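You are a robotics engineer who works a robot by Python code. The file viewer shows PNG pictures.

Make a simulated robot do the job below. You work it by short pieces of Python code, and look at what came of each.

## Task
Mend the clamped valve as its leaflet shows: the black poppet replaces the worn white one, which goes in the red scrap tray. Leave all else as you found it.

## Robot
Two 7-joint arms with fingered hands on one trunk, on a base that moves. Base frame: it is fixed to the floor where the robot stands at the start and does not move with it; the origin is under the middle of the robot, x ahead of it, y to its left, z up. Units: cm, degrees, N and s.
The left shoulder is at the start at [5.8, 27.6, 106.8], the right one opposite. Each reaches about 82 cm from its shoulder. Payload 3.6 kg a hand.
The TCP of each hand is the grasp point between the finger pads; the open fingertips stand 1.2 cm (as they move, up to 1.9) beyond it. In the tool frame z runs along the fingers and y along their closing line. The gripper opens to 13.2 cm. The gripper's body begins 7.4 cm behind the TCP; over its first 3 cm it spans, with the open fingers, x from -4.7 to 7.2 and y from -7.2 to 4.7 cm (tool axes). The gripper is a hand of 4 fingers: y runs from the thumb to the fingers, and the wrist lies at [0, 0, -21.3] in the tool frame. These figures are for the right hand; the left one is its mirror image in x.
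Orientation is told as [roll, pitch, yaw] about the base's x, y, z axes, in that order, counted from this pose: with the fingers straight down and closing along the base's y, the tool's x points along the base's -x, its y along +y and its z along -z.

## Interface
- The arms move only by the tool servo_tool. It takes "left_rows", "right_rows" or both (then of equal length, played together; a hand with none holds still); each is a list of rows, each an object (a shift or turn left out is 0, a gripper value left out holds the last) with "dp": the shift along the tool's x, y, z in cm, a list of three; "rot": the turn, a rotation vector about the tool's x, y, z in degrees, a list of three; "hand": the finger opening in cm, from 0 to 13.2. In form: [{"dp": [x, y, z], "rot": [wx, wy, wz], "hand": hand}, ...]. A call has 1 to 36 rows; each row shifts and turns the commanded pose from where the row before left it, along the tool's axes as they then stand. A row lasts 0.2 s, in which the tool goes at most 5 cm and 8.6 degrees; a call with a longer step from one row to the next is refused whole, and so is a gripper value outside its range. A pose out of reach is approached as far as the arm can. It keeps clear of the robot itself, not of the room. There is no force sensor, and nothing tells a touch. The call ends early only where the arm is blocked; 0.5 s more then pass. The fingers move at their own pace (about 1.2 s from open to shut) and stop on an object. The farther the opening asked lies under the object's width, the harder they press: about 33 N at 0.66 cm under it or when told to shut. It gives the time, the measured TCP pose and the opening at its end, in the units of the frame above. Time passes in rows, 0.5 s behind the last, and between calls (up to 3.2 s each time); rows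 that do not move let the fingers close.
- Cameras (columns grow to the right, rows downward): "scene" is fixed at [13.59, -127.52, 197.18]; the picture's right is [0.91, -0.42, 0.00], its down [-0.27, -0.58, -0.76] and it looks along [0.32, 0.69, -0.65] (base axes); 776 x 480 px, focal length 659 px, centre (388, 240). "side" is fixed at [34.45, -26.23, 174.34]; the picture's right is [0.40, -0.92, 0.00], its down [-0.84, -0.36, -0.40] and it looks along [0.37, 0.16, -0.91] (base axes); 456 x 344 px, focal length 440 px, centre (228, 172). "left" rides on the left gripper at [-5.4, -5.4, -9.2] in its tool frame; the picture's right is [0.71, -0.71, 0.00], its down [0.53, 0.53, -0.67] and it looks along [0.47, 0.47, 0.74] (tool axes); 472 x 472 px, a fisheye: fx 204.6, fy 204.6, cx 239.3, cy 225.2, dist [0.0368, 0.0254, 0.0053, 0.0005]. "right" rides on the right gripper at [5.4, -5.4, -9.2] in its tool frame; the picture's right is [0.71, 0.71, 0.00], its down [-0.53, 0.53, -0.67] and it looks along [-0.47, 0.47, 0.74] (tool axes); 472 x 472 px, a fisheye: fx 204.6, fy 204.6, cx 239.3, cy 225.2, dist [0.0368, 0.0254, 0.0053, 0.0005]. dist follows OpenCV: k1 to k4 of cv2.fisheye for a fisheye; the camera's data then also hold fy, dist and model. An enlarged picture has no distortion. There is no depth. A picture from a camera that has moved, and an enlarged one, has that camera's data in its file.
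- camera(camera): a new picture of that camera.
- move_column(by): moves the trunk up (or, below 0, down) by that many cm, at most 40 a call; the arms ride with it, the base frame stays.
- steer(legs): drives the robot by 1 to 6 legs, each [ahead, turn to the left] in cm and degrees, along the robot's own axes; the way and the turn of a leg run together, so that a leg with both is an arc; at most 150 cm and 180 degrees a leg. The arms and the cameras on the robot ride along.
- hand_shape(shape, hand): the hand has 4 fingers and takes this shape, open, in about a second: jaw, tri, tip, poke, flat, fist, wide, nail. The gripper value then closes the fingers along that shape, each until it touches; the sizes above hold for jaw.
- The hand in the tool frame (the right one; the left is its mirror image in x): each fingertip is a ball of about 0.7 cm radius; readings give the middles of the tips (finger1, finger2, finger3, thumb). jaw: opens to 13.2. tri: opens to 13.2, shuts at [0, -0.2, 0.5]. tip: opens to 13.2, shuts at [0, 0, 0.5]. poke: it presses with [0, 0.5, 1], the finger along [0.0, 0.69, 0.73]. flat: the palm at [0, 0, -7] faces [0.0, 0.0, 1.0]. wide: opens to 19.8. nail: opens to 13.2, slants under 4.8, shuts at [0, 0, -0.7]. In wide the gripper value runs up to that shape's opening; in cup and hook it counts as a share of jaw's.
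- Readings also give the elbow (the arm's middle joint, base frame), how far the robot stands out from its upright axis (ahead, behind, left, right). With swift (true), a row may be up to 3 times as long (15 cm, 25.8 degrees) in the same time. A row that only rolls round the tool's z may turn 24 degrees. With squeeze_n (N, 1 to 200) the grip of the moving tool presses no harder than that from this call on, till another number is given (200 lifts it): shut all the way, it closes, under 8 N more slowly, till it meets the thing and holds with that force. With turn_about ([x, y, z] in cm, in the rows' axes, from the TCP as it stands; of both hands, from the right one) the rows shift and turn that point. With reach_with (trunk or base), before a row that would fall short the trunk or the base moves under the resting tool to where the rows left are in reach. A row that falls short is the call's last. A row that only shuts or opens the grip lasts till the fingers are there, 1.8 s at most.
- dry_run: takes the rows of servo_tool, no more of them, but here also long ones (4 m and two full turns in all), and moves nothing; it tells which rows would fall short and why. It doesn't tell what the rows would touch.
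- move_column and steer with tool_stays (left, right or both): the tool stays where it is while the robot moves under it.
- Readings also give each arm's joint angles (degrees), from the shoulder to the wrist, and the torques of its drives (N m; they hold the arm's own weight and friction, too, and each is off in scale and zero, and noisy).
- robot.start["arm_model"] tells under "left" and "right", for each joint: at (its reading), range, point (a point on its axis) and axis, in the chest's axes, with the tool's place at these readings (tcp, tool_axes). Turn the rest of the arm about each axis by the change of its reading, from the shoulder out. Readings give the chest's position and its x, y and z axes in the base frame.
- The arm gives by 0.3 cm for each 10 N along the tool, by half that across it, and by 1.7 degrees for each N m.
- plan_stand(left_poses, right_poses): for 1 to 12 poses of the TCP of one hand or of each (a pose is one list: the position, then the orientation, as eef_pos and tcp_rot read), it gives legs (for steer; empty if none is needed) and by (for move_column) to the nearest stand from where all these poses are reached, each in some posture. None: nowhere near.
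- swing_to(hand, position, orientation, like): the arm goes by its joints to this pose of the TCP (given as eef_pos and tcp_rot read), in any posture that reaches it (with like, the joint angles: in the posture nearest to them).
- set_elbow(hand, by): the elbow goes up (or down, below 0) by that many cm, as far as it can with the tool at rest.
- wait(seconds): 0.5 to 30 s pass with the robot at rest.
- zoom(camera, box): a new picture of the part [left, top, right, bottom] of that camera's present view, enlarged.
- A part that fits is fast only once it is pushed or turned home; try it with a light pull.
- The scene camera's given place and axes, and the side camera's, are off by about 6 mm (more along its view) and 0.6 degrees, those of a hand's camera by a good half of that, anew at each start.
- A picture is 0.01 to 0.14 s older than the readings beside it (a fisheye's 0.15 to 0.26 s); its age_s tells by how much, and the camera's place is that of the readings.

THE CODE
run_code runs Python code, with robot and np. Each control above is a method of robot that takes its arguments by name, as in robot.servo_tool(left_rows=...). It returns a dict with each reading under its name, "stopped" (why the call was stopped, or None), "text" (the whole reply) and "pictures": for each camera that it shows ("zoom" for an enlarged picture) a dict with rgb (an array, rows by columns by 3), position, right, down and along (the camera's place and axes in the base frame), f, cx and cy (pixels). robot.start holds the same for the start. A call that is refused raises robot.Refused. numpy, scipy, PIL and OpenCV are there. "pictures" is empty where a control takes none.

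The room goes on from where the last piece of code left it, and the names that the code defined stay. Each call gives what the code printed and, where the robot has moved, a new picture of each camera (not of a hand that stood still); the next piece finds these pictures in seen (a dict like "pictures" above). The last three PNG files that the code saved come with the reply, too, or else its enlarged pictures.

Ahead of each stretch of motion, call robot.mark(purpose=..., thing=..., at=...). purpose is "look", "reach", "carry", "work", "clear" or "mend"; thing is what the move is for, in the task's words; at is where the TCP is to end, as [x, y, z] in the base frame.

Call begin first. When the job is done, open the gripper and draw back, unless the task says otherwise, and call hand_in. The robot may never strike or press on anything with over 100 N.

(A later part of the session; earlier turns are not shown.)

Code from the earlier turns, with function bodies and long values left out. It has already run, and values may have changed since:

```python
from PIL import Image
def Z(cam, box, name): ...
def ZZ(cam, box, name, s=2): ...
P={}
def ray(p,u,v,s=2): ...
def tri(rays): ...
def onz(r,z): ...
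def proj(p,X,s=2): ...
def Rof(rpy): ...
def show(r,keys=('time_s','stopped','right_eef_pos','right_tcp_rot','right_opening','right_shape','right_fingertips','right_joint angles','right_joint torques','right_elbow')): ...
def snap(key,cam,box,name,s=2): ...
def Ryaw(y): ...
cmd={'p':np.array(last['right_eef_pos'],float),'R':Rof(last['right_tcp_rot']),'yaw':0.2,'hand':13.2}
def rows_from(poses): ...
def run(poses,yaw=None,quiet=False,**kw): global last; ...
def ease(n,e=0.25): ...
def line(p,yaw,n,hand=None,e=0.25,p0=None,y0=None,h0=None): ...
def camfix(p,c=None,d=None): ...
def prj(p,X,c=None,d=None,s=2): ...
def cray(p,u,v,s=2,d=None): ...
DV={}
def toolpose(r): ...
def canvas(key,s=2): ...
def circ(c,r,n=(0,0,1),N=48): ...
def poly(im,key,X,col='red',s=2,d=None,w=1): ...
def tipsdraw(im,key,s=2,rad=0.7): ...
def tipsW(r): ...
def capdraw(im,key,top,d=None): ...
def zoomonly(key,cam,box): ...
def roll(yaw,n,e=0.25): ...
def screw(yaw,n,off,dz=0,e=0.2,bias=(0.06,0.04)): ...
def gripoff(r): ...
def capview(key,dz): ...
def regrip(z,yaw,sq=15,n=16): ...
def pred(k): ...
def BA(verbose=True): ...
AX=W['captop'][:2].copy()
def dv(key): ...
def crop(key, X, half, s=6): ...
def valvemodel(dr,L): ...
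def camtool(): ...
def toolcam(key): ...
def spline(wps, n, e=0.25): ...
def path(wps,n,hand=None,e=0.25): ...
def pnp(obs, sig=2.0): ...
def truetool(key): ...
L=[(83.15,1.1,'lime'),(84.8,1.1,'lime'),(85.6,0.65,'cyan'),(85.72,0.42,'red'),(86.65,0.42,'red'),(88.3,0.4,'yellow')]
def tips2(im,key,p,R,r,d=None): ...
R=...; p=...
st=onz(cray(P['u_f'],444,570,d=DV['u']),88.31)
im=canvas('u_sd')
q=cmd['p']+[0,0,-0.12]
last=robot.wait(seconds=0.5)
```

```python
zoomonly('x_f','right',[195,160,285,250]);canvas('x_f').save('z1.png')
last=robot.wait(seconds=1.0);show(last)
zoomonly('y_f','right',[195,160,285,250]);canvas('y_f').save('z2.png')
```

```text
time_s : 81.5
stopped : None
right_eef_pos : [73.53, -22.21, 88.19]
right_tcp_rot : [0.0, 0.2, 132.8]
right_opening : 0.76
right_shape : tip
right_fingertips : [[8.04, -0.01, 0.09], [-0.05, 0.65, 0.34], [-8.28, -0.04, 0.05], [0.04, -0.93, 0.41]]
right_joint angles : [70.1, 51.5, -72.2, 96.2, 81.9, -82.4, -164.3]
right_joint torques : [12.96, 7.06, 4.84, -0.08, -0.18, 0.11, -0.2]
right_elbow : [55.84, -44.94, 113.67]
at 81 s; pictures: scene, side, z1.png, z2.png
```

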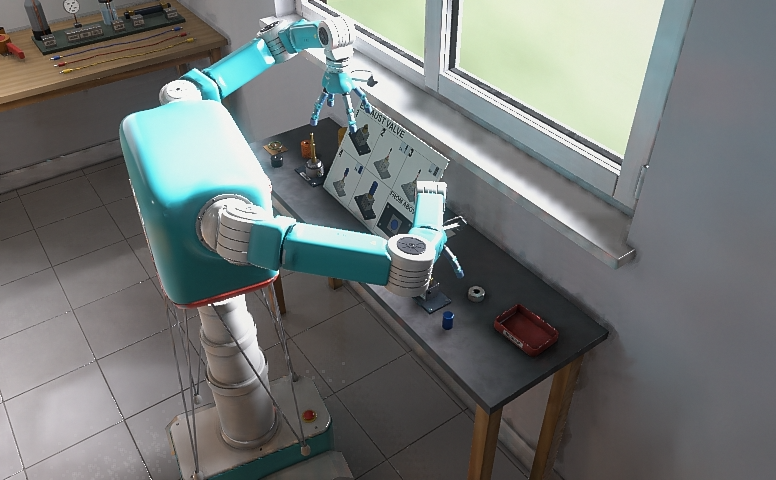

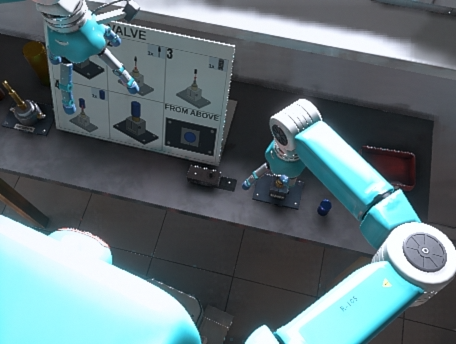

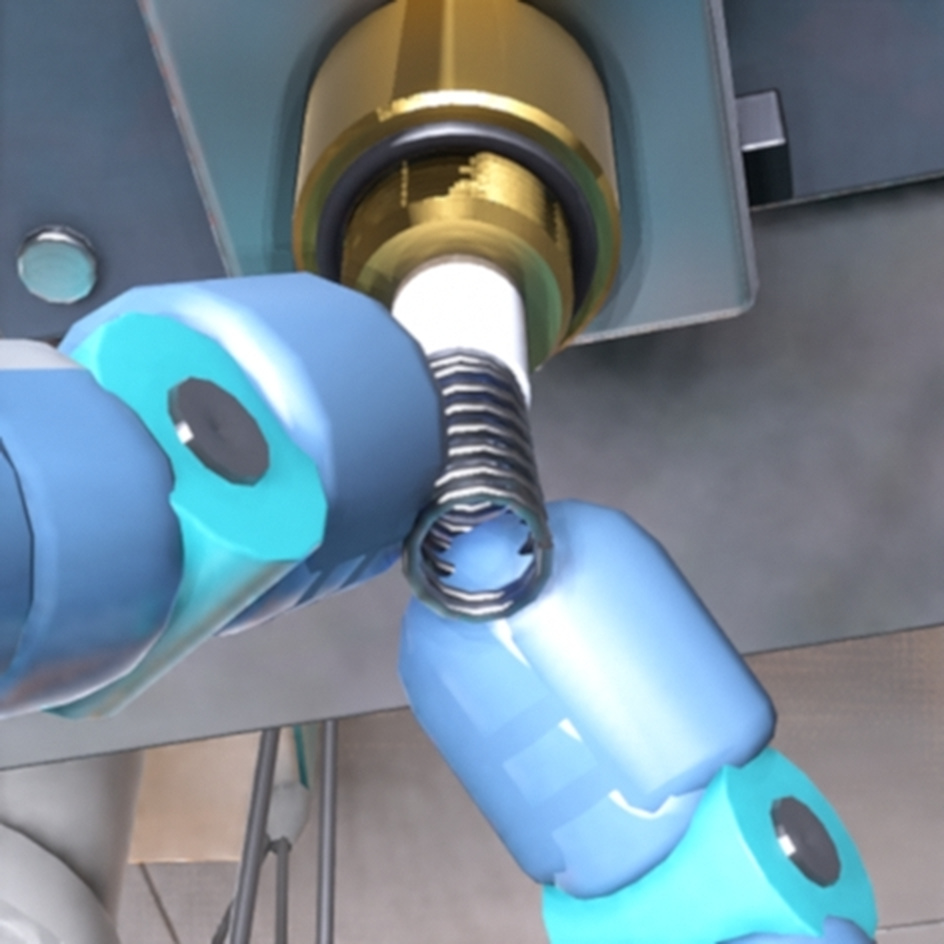

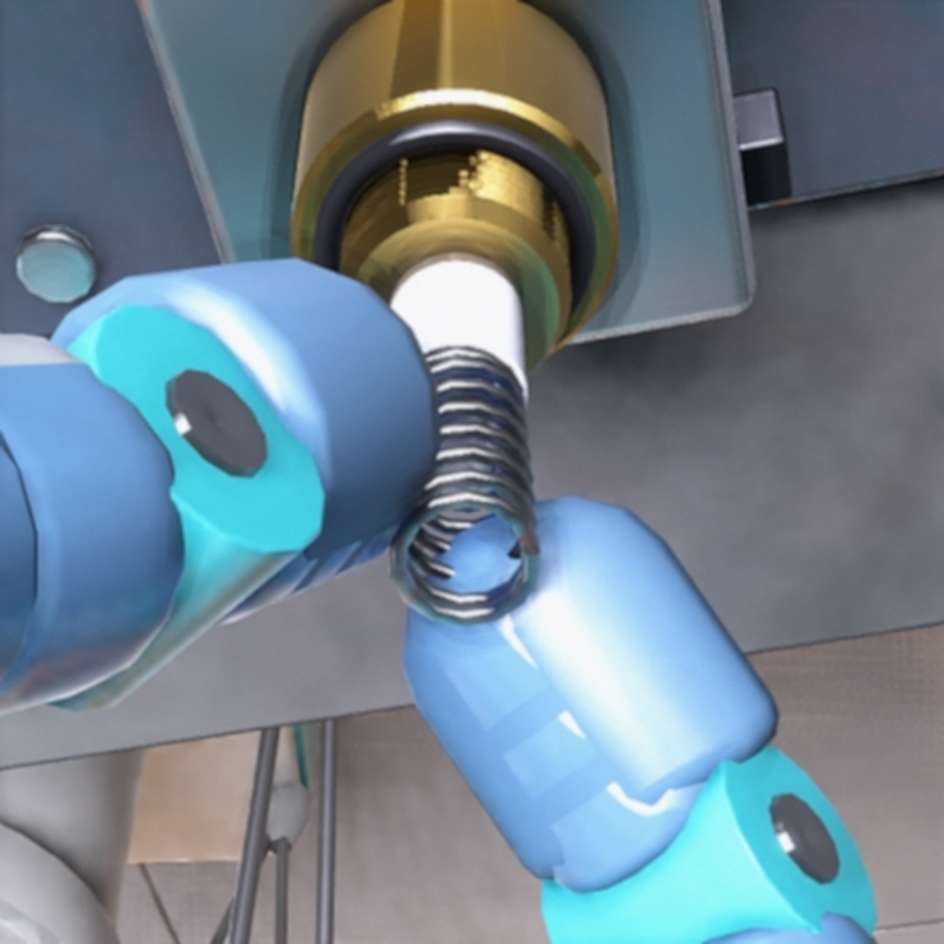

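```python
ims=[]
for i in range(3):
    last=robot.wait(seconds=0.5);print(last['time_s'],last['right_opening'],last['right_fingertips'])
    zoomonly('z_f','right',[195,160,285,250]);ims.append(P['z_f']['rgb'][100:380,130:330])
a=np.hstack(ims);Image.fromarray(a).resize((a.shape[1]*2,a.shape[0]*2),Image.LANCZOS).save('z1.png')
```

```text
82.0 0.69 [[7.87, 0.05, 0.34], [-0.05, 0.65, 0.34], [-7.82, 0.03, 0.23], [0.04, -0.93, 0.41]]
82.5 0.72 [[7.72, -0.01, 0.27], [-0.05, 0.65, 0.34], [-7.77, 0.04, 0.29], [0.0, -0.88, 0.56]]
83.0 0.72 [[8.24, 0.0, 0.02], [-0.05, 0.65, 0.34], [-8.33, -0.03, 0.0], [0.0, -0.88, 0.56]]
at 83 s; pictures: scene, side, z1.png
```

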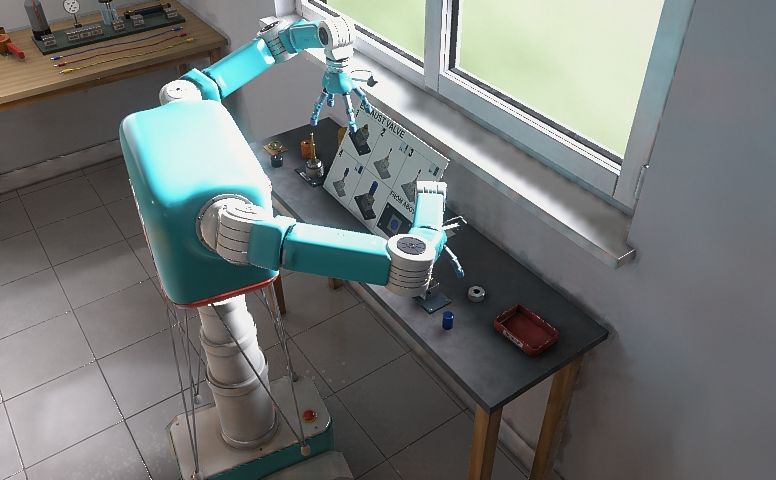

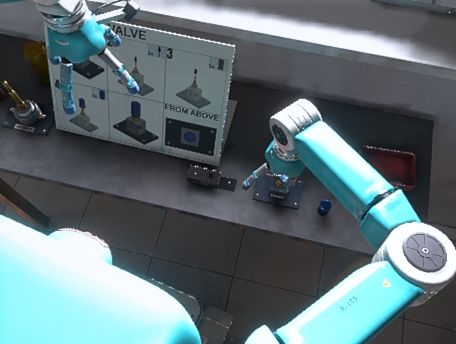

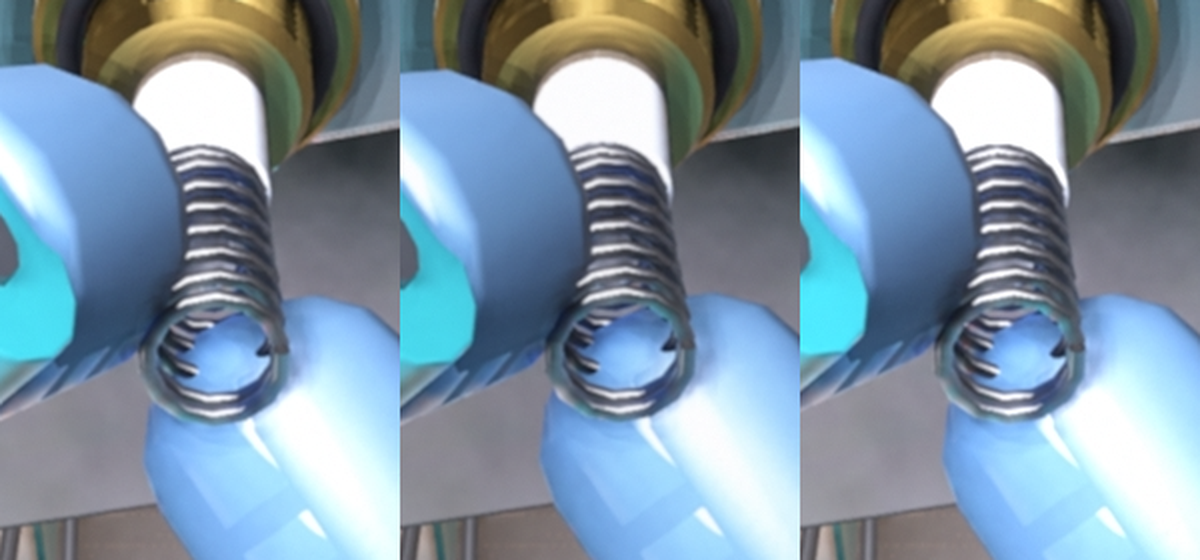

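```python
robot.mark(purpose='mend',thing='spring (regrip with four fingers)',at=[73.65,-22.2,88.3])
r=run([(cmd['p'].copy(),cmd['R'],2.5)],squeeze_n=200,quiet=True)
last=robot.hand_shape(shape='jaw',hand='right');cmd['hand']=13.2
r=run([(cmd['p'].copy(),cmd['R'],1.8),(cmd['p'].copy(),cmd['R'],1.8)])
zoomonly('aa_f','right',[195,160,285,250]);canvas('aa_f').save('z2.png')
zoomonly('aa_sd','side',[247,152,323,209]);canvas('aa_sd').save('z3.png')
```

```text
time_s : 88.2
stopped : None
right_eef_pos : [73.48, -22.22, 88.19]
right_tcp_rot : [0.0, 0.2, 132.8]
right_opening : 2.0
right_shape : jaw
right_fingertips : [[0.69, -0.01, 0.07], [-0.02, 0.41, -0.01], [-0.69, 0.05, 0.09], [0.0, -1.21, 0.2]]
right_joint angles : [70.0, 51.6, -72.2, 96.2, 81.9, -82.4, -164.3]
right_joint torques : [13.41, 6.48, 5.9, 0.46, 0.03, 0.64, -0.19]
right_elbow : [56.13, -45.04, 113.83]
cmd [ 73.64 -22.24  88.3 ] 133 err [-0.16  0.02 -0.11] [-0.15 -0.14 -0.2 ]
at 88 s; pictures: scene, right, side, z2.png, z3.png
```

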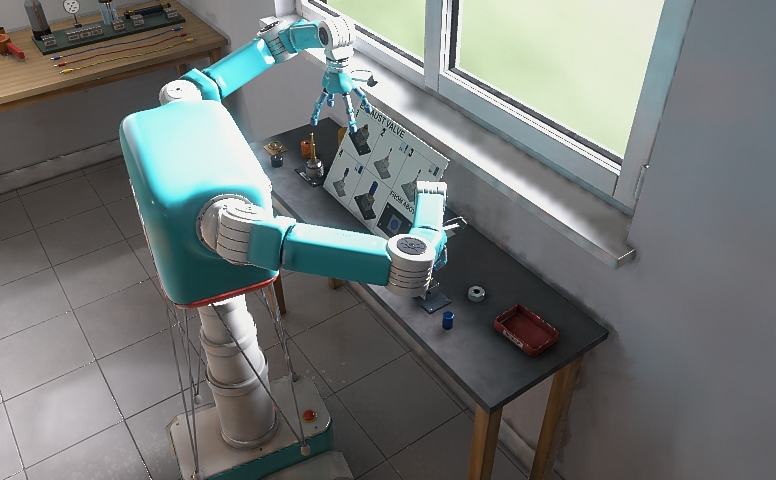

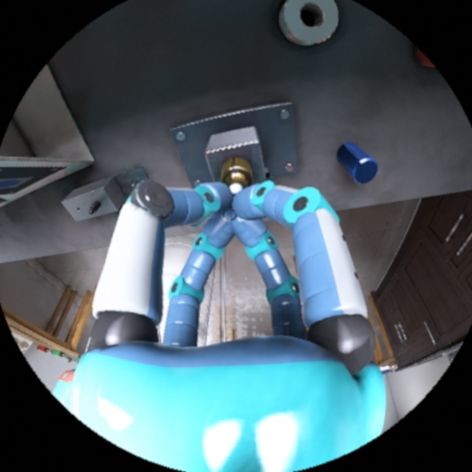

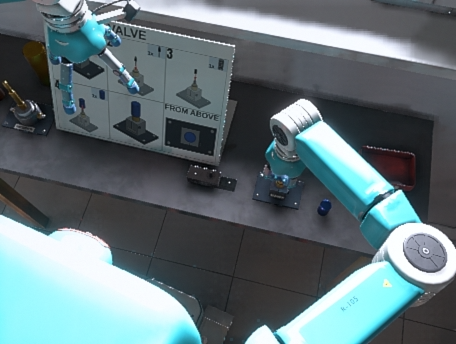

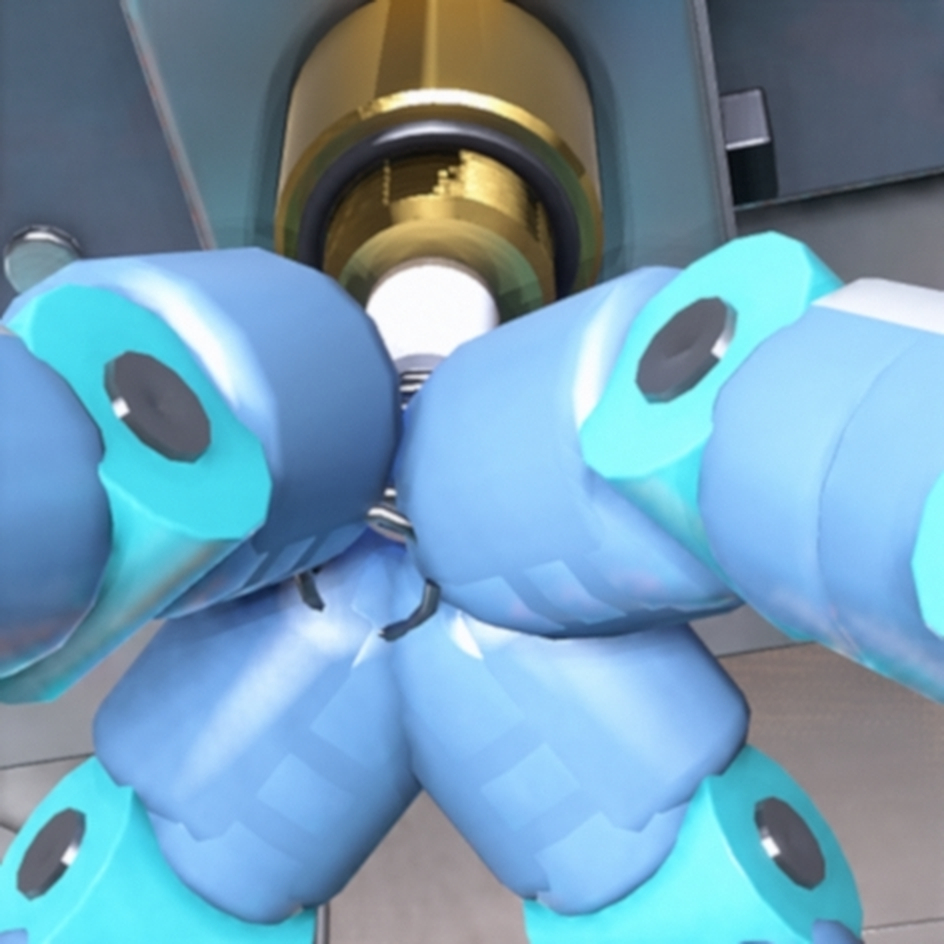

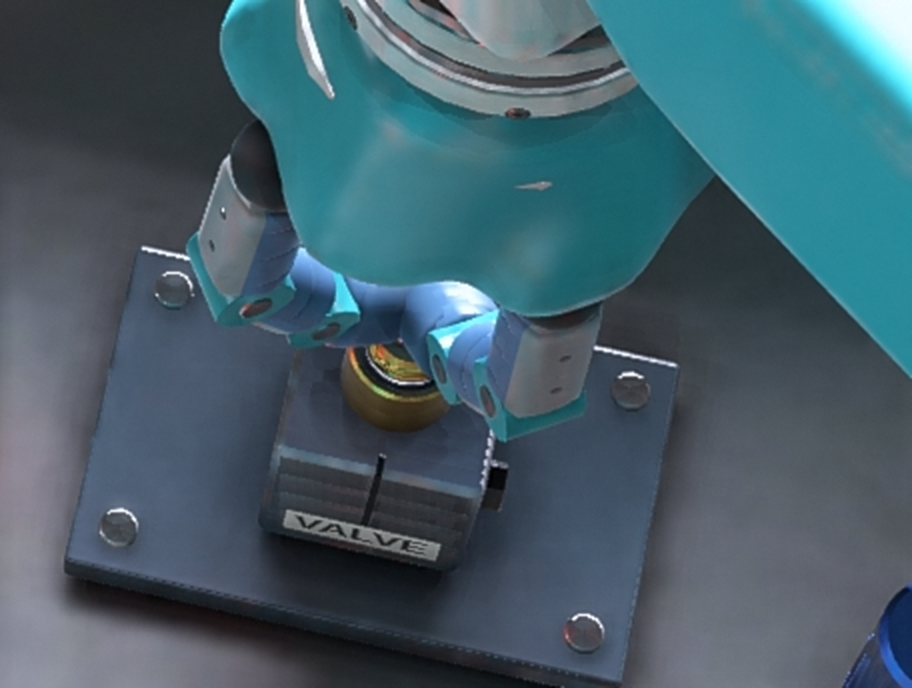

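```python
zoomonly('ab_f','right',[195,160,285,250]);canvas('ab_f').save('z1.png')
last=robot.wait(seconds=1.0);show(last)
zoomonly('ac_f','right',[195,160,285,250]);canvas('ac_f').save('z2.png')
```

```text
time_s : 89.2
stopped : None
right_eef_pos : [73.5, -22.17, 88.22]
right_tcp_rot : [0.0, 0.2, 132.8]
right_opening : 1.99
right_shape : jaw
right_fingertips : [[0.84, -0.04, 0.18], [0.0, 0.48, 0.02], [-0.79, 0.03, 0.13], [0.0, -1.21, 0.2]]
right_joint angles : [70.1, 51.6, -72.2, 96.2, 81.9, -82.4, -164.3]
right_joint torques : [13.64, 5.23, 5.79, -0.03, 0.04, 0.61, -0.27]
right_elbow : [56.13, -45.04, 113.83]
at 89 s; pictures: scene, side, z1.png, z2.png
```

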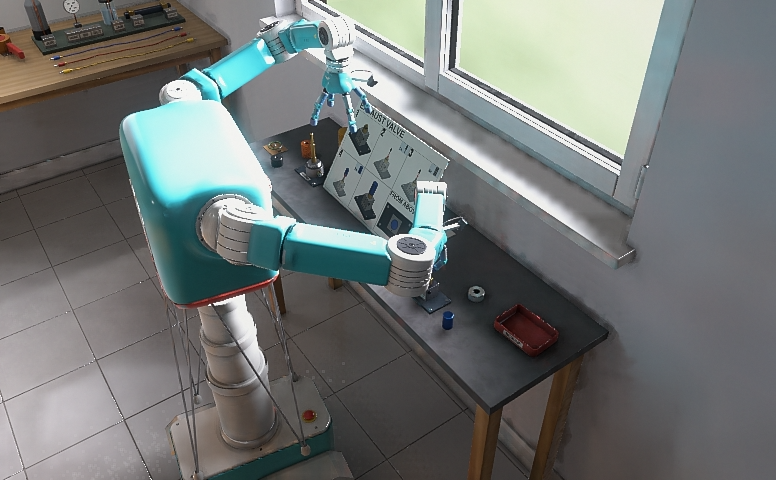

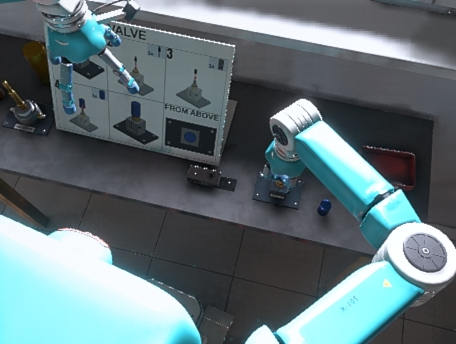

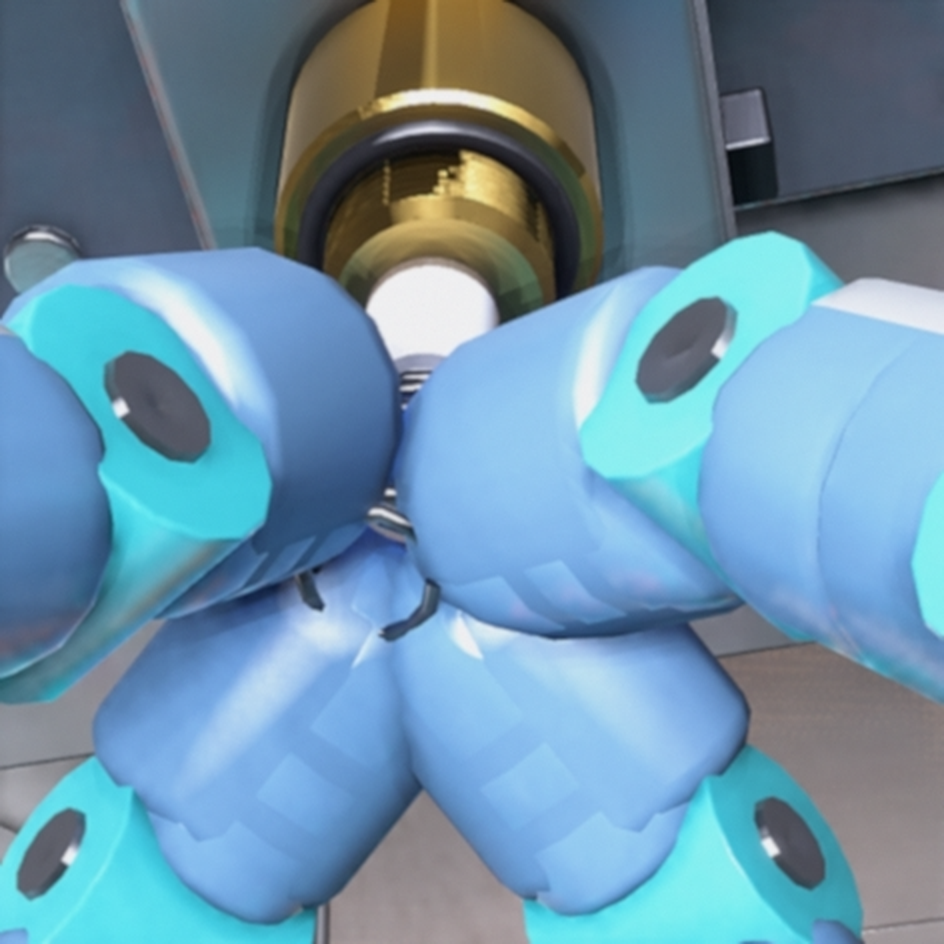

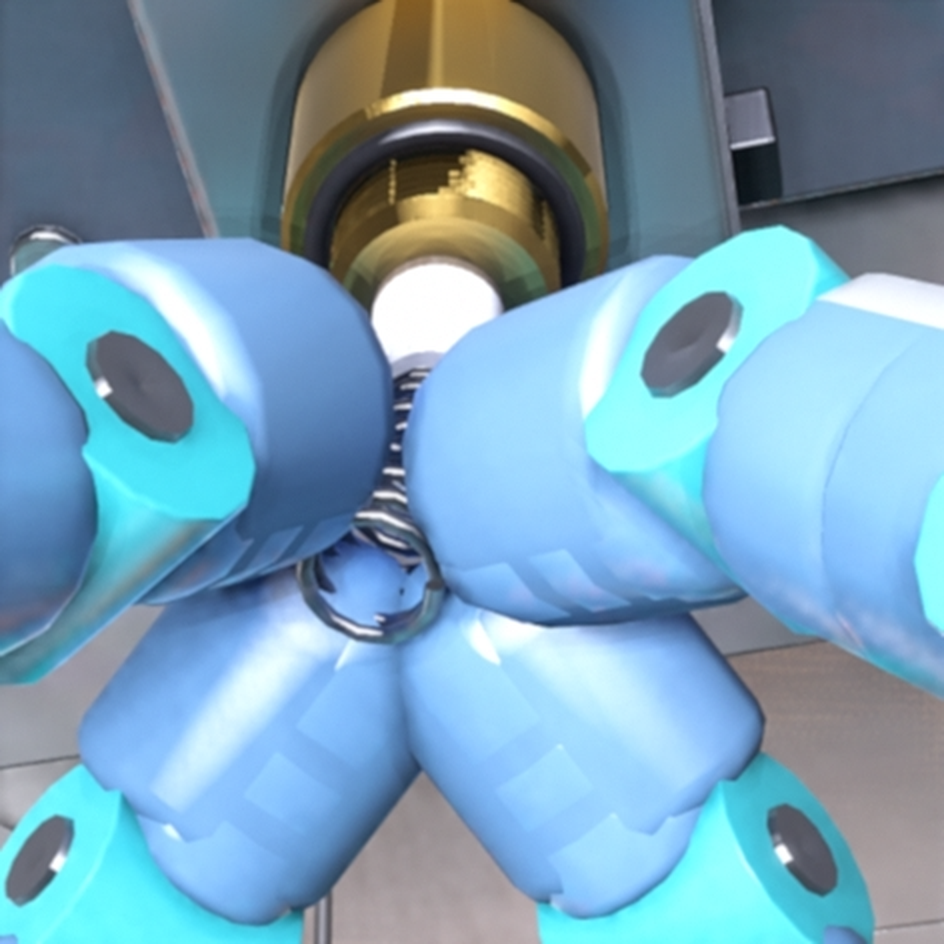

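```python
r=run([(cmd['p'].copy(),cmd['R'],2.5),(cmd['p'].copy(),cmd['R'],2.5),(cmd['p'].copy(),cmd['R'],2.5)])
zoomonly('ad_f','right',[195,160,285,250]);canvas('ad_f').save('z2.png')
```

```text
time_s : 90.5
stopped : None
right_eef_pos : [73.74, -22.2, 88.2]
right_tcp_rot : [0.0, 0.2, 132.8]
right_opening : 2.14
right_shape : jaw
right_fingertips : [[0.97, -0.01, 0.23], [0.01, 0.76, 0.08], [-1.02, -0.03, 0.18], [-0.04, -1.35, 0.34]]
right_joint angles : [70.1, 51.5, -72.2, 96.0, 82.0, -82.4, -164.5]
right_joint torques : [13.34, 6.91, 5.14, 0.13, -0.06, 0.12, -0.2]
right_elbow : [56.41, -44.85, 113.91]
cmd [ 73.64 -22.24  88.3 ] 133 err [ 0.1   0.04 -0.1 ] [-0.15 -0.14 -0.2 ]
at 91 s; pictures: scene, side, z2.png
```

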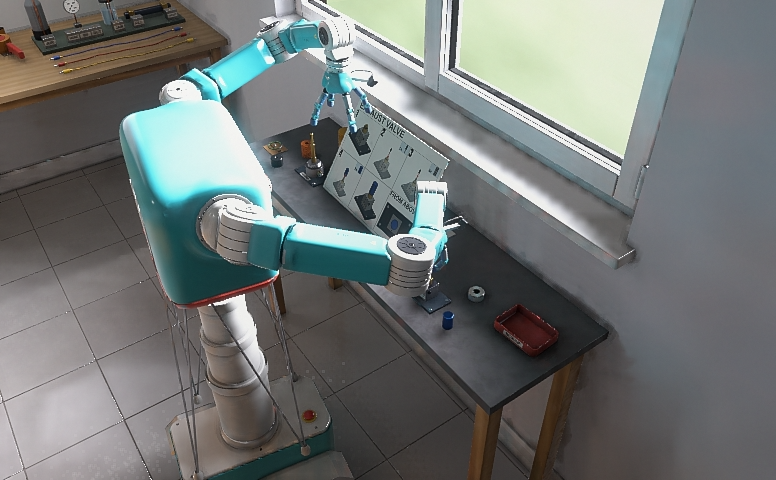

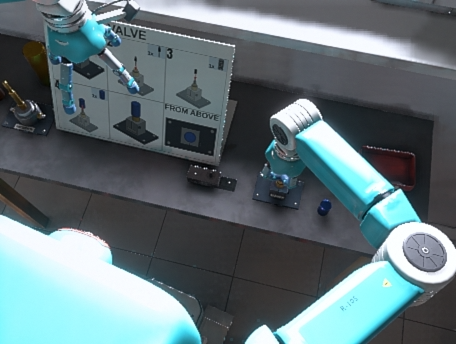

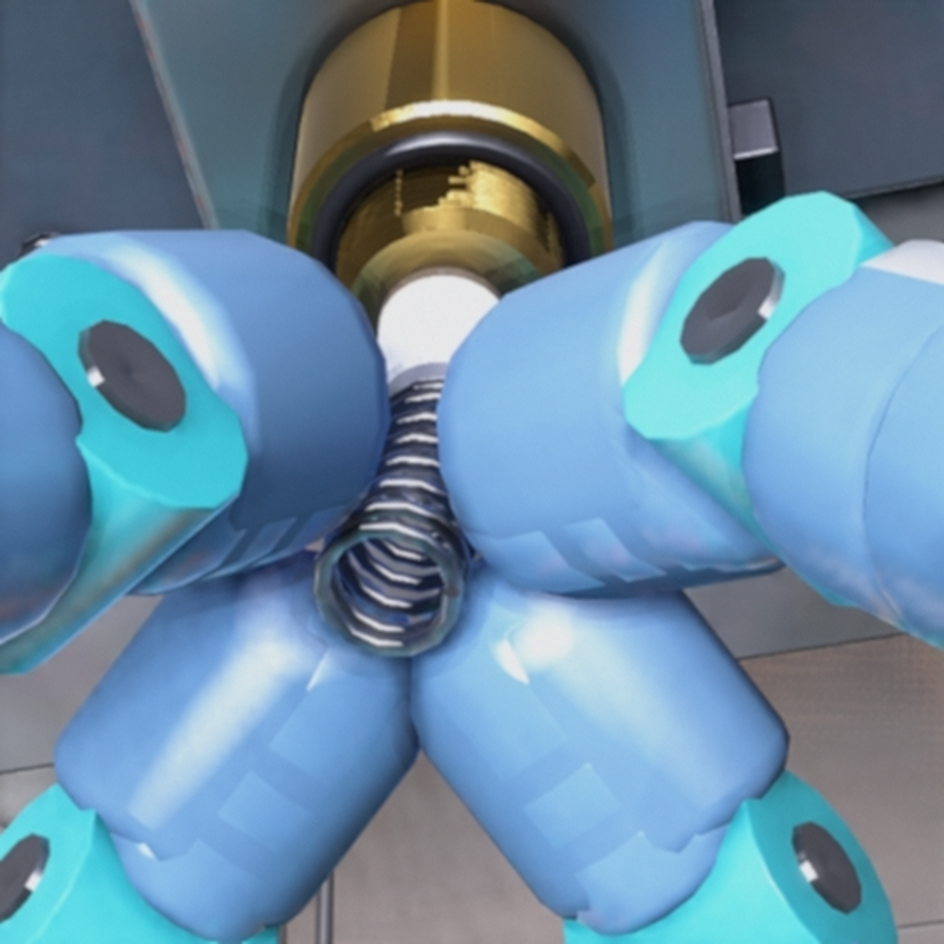

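```python
r=run([(cmd['p'].copy(),cmd['R'],3.2)]+[(cmd['p'].copy(),cmd['R'],3.2)]*4)
zoomonly('ae_f','right',[195,160,285,250]);canvas('ae_f').save('z2.png')
```

```text
time_s : 92.7
stopped : None
right_eef_pos : [73.73, -22.21, 88.19]
right_tcp_rot : [0.0, 0.2, 132.8]
right_opening : 3.26
right_shape : jaw
right_fingertips : [[2.21, 0.02, 0.49], [0.01, 2.15, 0.5], [-2.31, 0.06, 0.55], [-0.06, -2.27, 0.51]]
right_joint angles : [70.1, 51.5, -72.2, 96.0, 82.0, -82.4, -164.5]
right_joint torques : [13.18, 6.59, 5.35, -0.18, -0.03, 0.11, -0.24]
right_elbow : [55.87, -44.99, 113.98]
cmd [ 73.64 -22.24  88.3 ] 133 err [ 0.09  0.03 -0.11] [-0.15 -0.14 -0.2 ]
at 93 s; pictures: scene, right, side, z2.png
```

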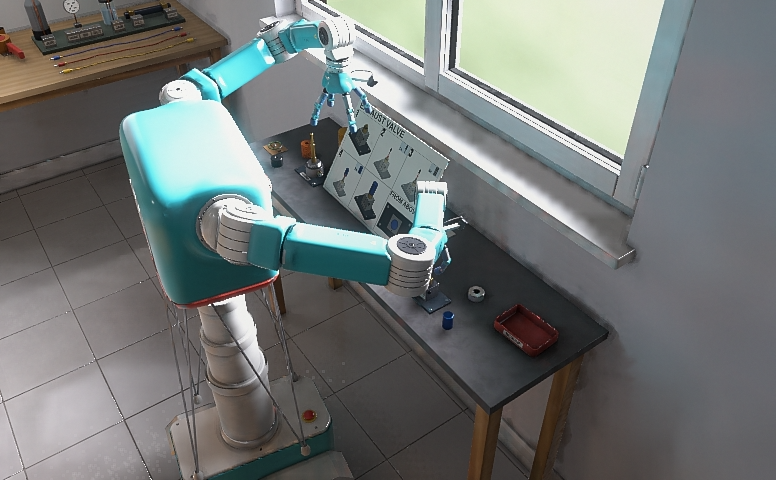

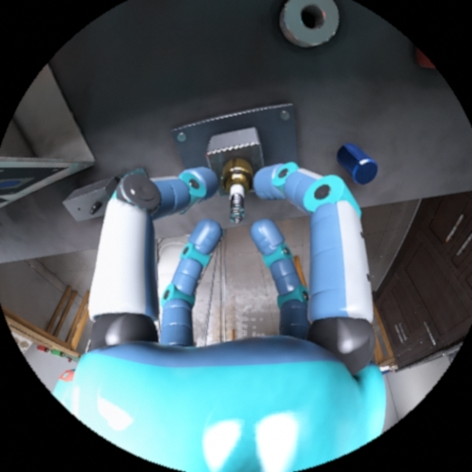

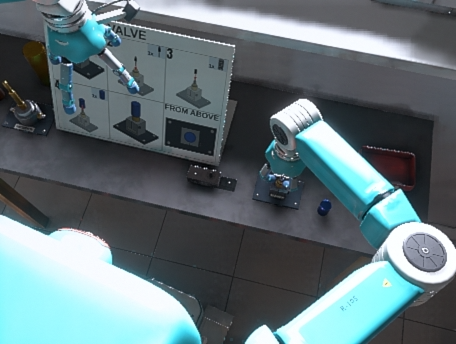

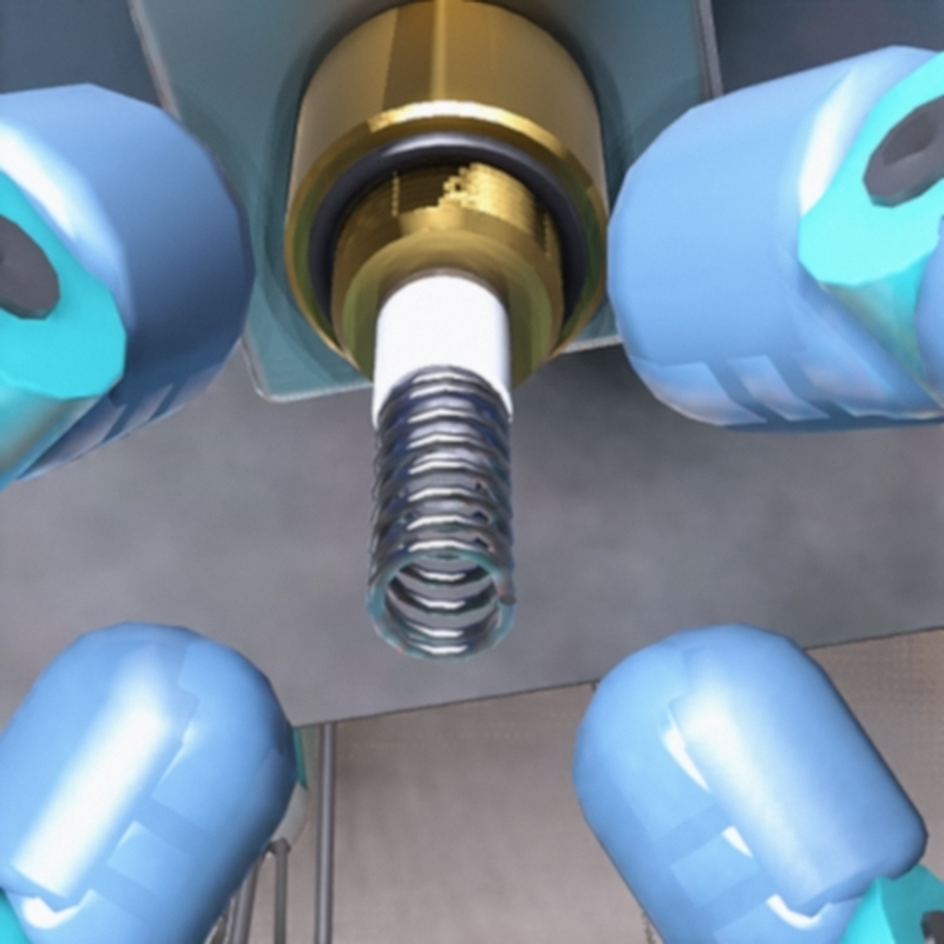

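```python
robot.mark(purpose='reach',thing='spring',at=[73.65,-22.2,88.2])
def steps(hs,hold=0): 
    return [(cmd['p'].copy(),cmd['R'].copy(),h) for h in list(hs)+[hs[-1]]*hold]
r=run(steps([2.7,2.25,1.85,1.5,1.15],hold=3))
zoomonly('af_f','right',[195,160,285,250]);canvas('af_f').save('z1.png')
```

```text
time_s : 95.1
stopped : None
right_eef_pos : [73.52, -22.29, 88.11]
right_tcp_rot : [0.1, 0.2, 132.8]
right_opening : 2.16
right_shape : jaw
right_fingertips : [[0.71, -0.03, 0.03], [-0.02, 0.38, -0.07], [-0.72, 0.0, 0.01], [-0.03, -1.12, 0.12]]
right_joint angles : [70.0, 51.6, -72.2, 96.1, 82.0, -82.4, -164.5]
right_joint torques : [14.0, 6.12, 6.26, 0.03, -0.07, 0.7, -0.21]
right_elbow : [56.16, -44.86, 114.03]
cmd [ 73.64 -22.24  88.3 ] 133 err [-0.12 -0.05 -0.19] [-0.21 -0.06 -0.2 ]
at 95 s; pictures: scene, right, side, z1.png
```

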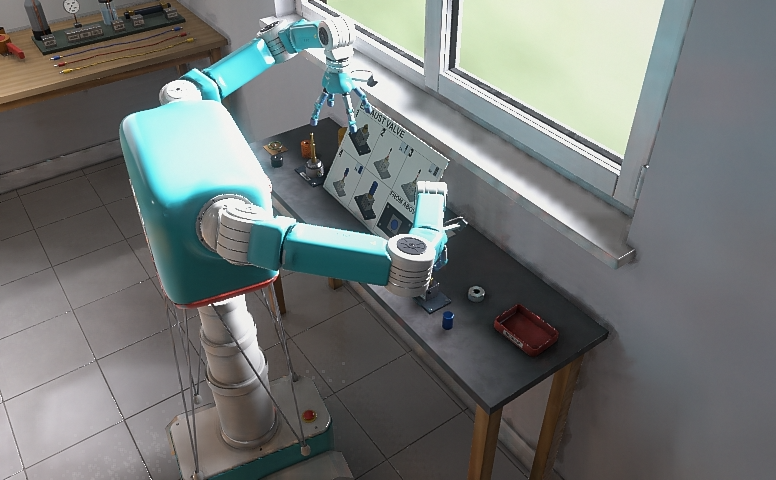

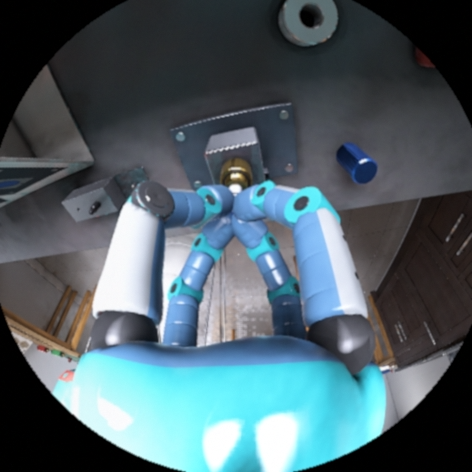

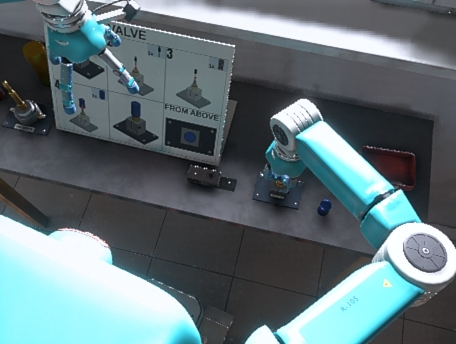

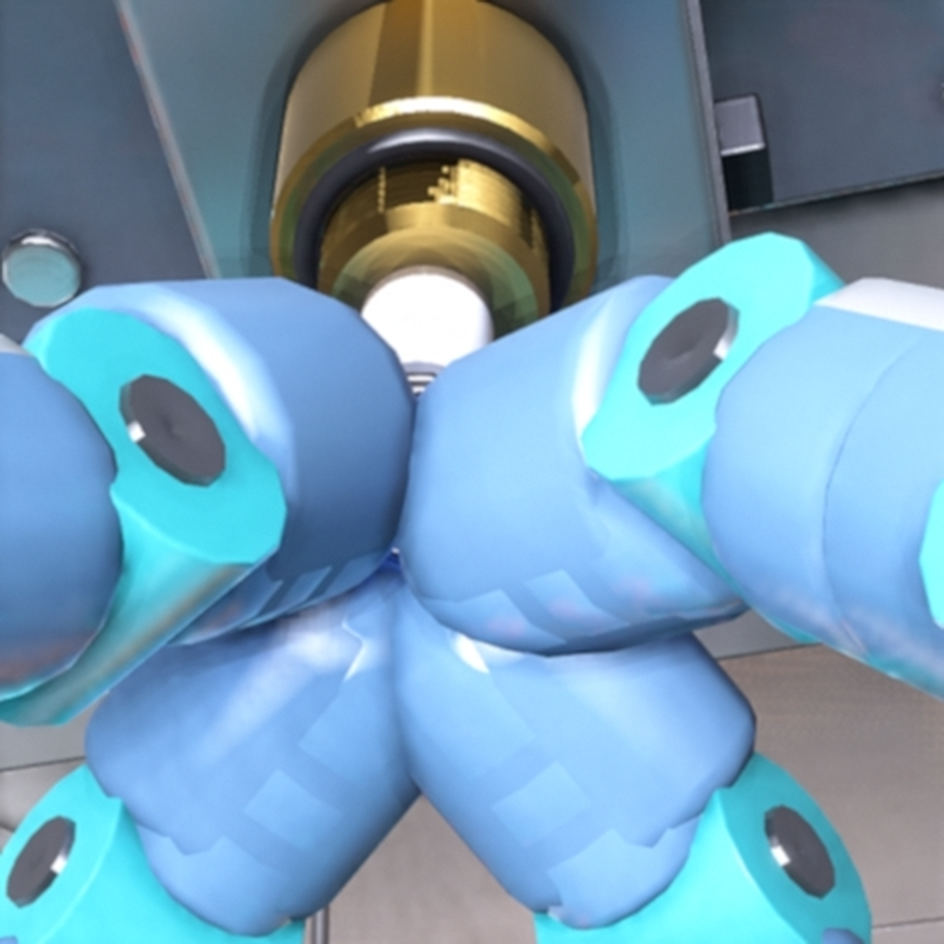

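```python
robot.mark(purpose='mend',thing='spring (regrip gently)',at=[73.65,-22.2,88.2])
r=run(steps([3.2],hold=4),quiet=True);print(r['time_s'],r['right_opening'],r['right_fingertips'])
zoomonly('ag_f','right',[195,160,285,250]);canvas('ag_f').save('z1.png')
for h in [2.6,2.2,1.8]:
    r=run(steps([h]),quiet=True,squeeze_n=8);print(h,r['time_s'],r['right_opening'],r['right_fingertips'])
    t=np.array(r['right_fingertips']);rr=np.hypot(t[:,0],t[:,1])
    if rr.min()<h/2+0.45: break
zoomonly('ah_f','right',[195,160,285,250]);canvas('ah_f').save('z2.png')
```

```text
97.1 3.09 [[2.19, 0.01, 0.45], [0.0, 2.24, 0.45], [-2.23, 0.02, 0.54], [-0.01, -2.11, 0.48]]
2.6 98.2 2.66 [[1.99, 0.02, 0.49], [0.09, 1.92, 0.53], [-1.85, -0.03, 0.55], [-0.01, -1.97, 0.5]]
2.2 99.2 2.24 [[1.36, -0.01, 0.4], [0.02, 1.34, 0.39], [-1.44, 0.07, 0.41], [0.01, -1.72, 0.45]]
at 99 s; pictures: scene, side, z1.png, z2.png
```

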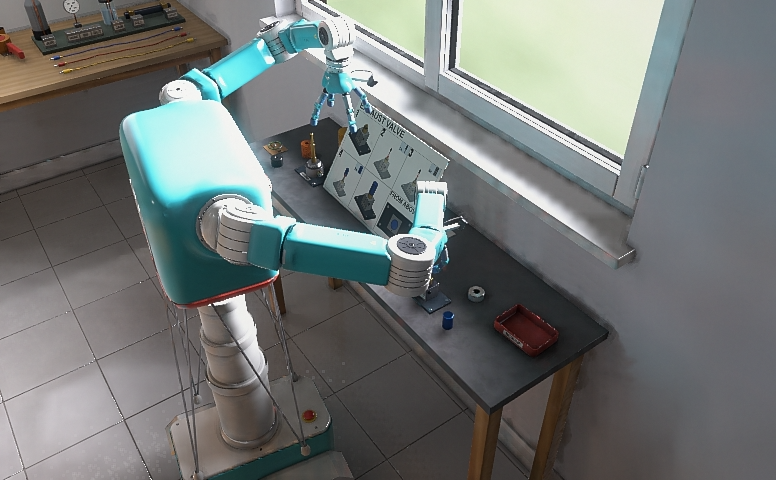

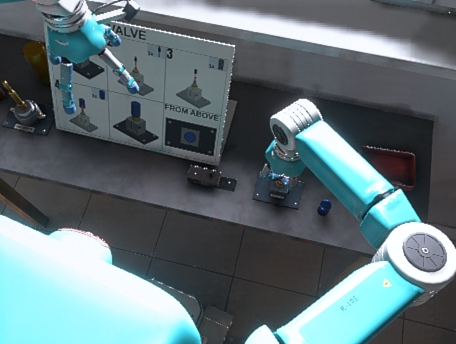

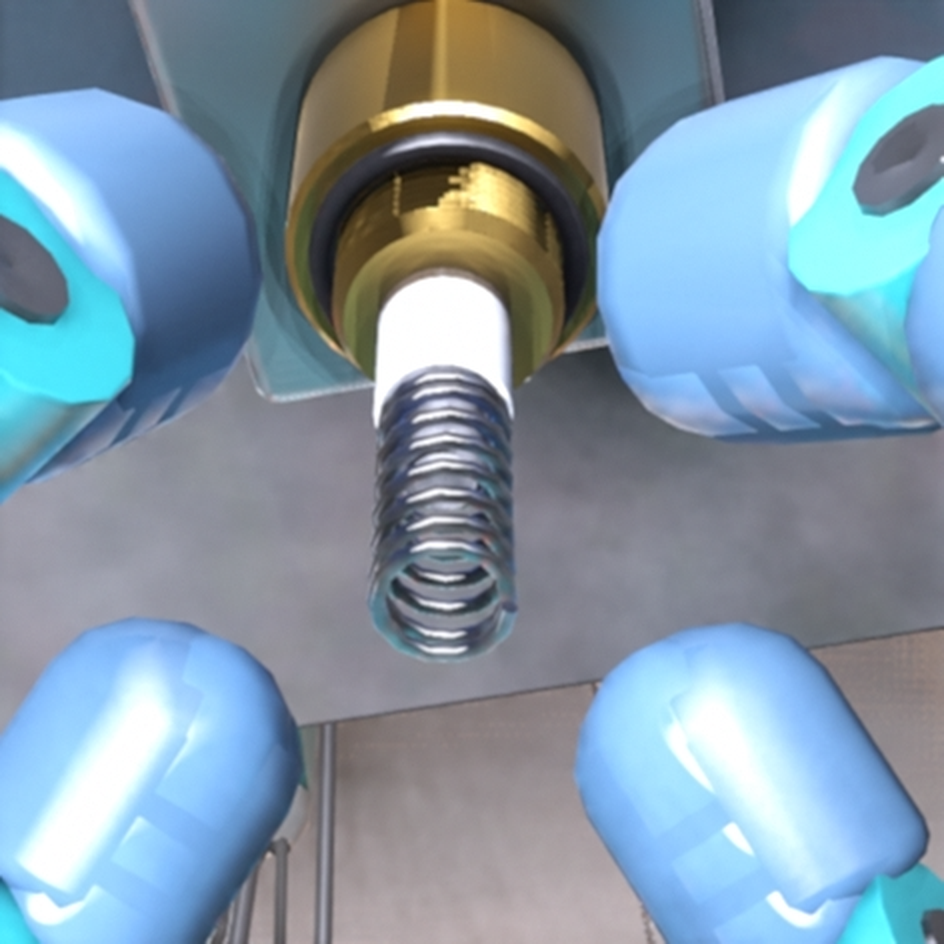

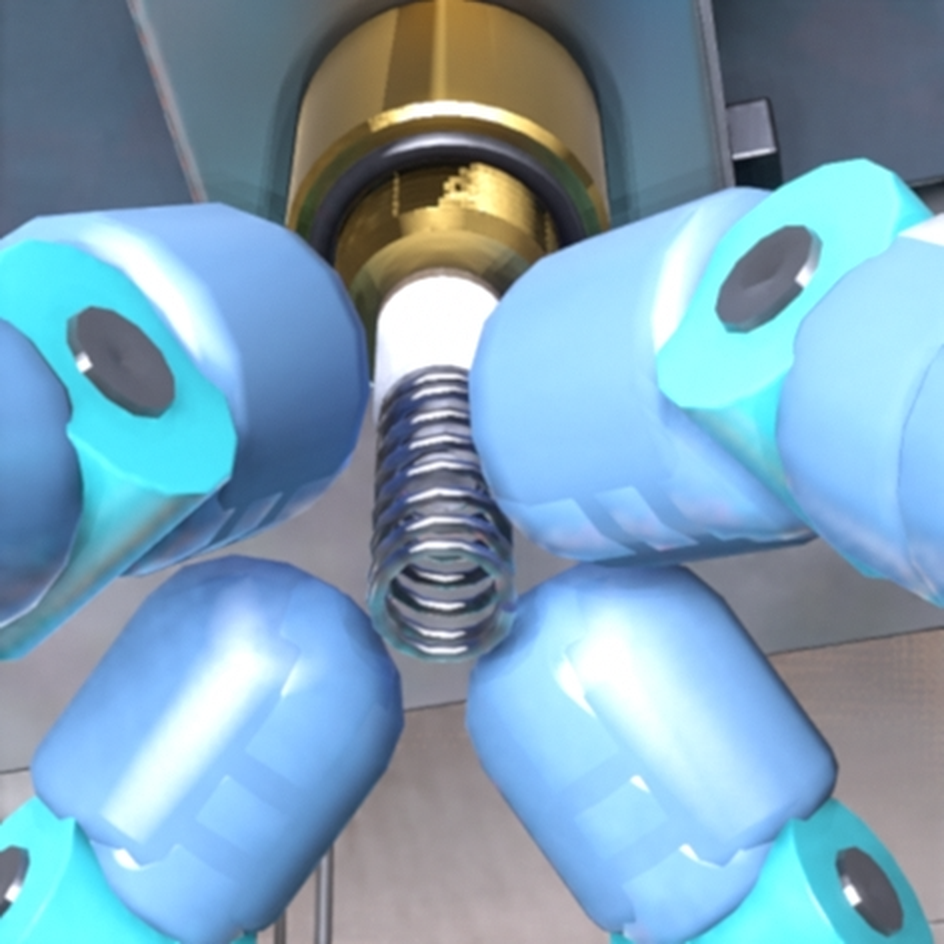

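```python
for i in range(2):
    last=robot.wait(seconds=0.6);print(last['time_s'],last['right_opening'],last['right_fingertips'])
zoomonly('ai_f','right',[195,160,285,250]);canvas('ai_f').save('z2.png')
```

```text
99.8 2.22 [[1.91, 0.06, 0.53], [0.07, 1.68, 0.53], [-1.74, -0.05, 0.49], [0.06, -1.73, 0.53]]
100.4 2.22 [[1.91, 0.06, 0.53], [0.07, 1.68, 0.53], [-1.8, -0.08, 0.54], [0.06, -1.73, 0.53]]
at 100 s; pictures: scene, side, z2.png
```

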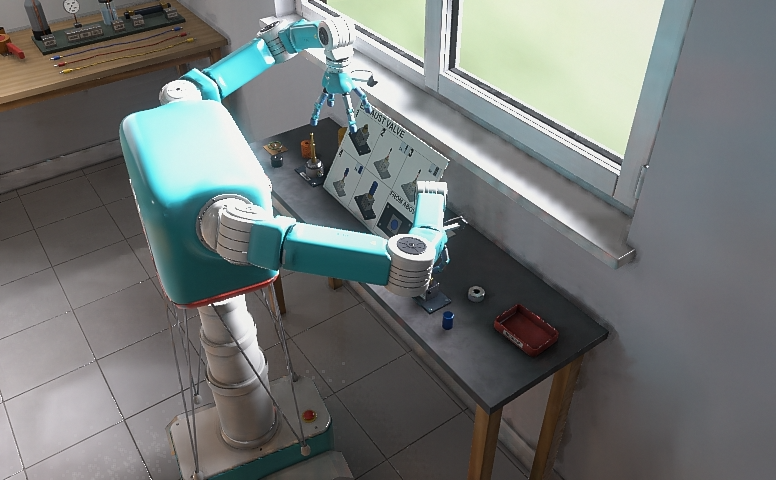

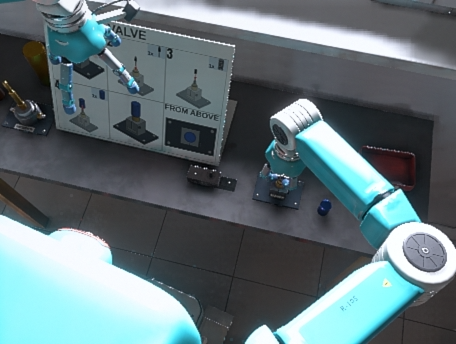

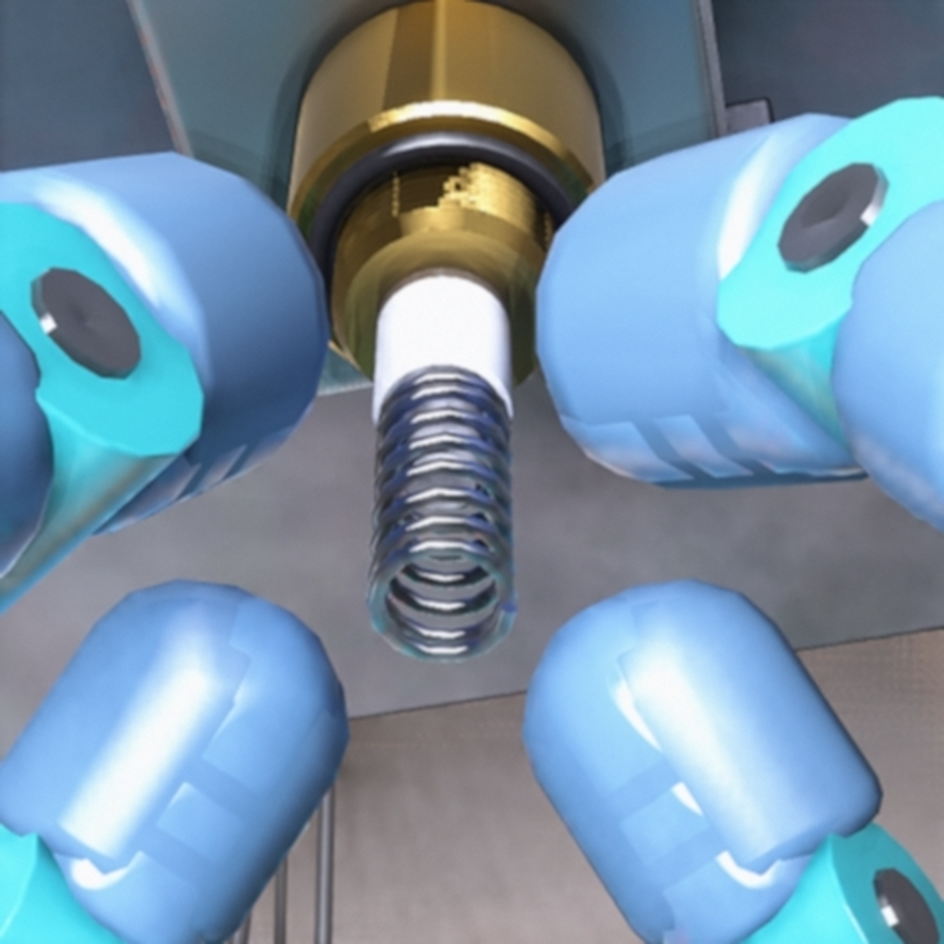

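```python
robot.mark(purpose='reach',thing='spring',at=[73.65,-22.2,88.2])
r=run(steps([0.0],hold=2),squeeze_n=5)
zoomonly('aj_f','right',[195,160,285,250]);canvas('aj_f').save('z1.png')
last=robot.wait(seconds=0.6);print(last['time_s'],last['right_opening'],last['right_fingertips'],last['right_joint torques'])
zoomonly('ak_f','right',[195,160,285,250]);canvas('ak_f').save('z2.png')
```

```text
time_s : 101.9
stopped : None
right_eef_pos : [73.44, -22.24, 88.19]
right_tcp_rot : [0.0, 0.2, 132.8]
right_opening : 0.4
right_shape : jaw
right_fingertips : [[0.92, -0.01, 0.52], [0.09, 0.71, 0.47], [-0.91, 0.0, 0.43], [-0.01, -0.89, 0.47]]
right_joint angles : [70.1, 51.5, -72.2, 96.1, 82.0, -82.4, -164.4]
right_joint torques : [13.19, 6.82, 5.25, -0.11, -0.06, 0.15, -0.17]
right_elbow : [55.92, -44.78, 113.87]
cmd [ 73.64 -22.24  88.3 ] 133 err [-0.2   0.   -0.11] [-0.15 -0.14 -0.2 ]
102.5 0.45 [[0.92, -0.01, 0.52], [0.09, 0.71, 0.47], [-0.91, 0.0, 0.43], [-0.01, -0.89, 0.47]] [12.7, 6.61, 5.17, -0.18, -0.05, 0.13, -0.23]
at 103 s; pictures: scene, right, side, z1.png, z2.png
```

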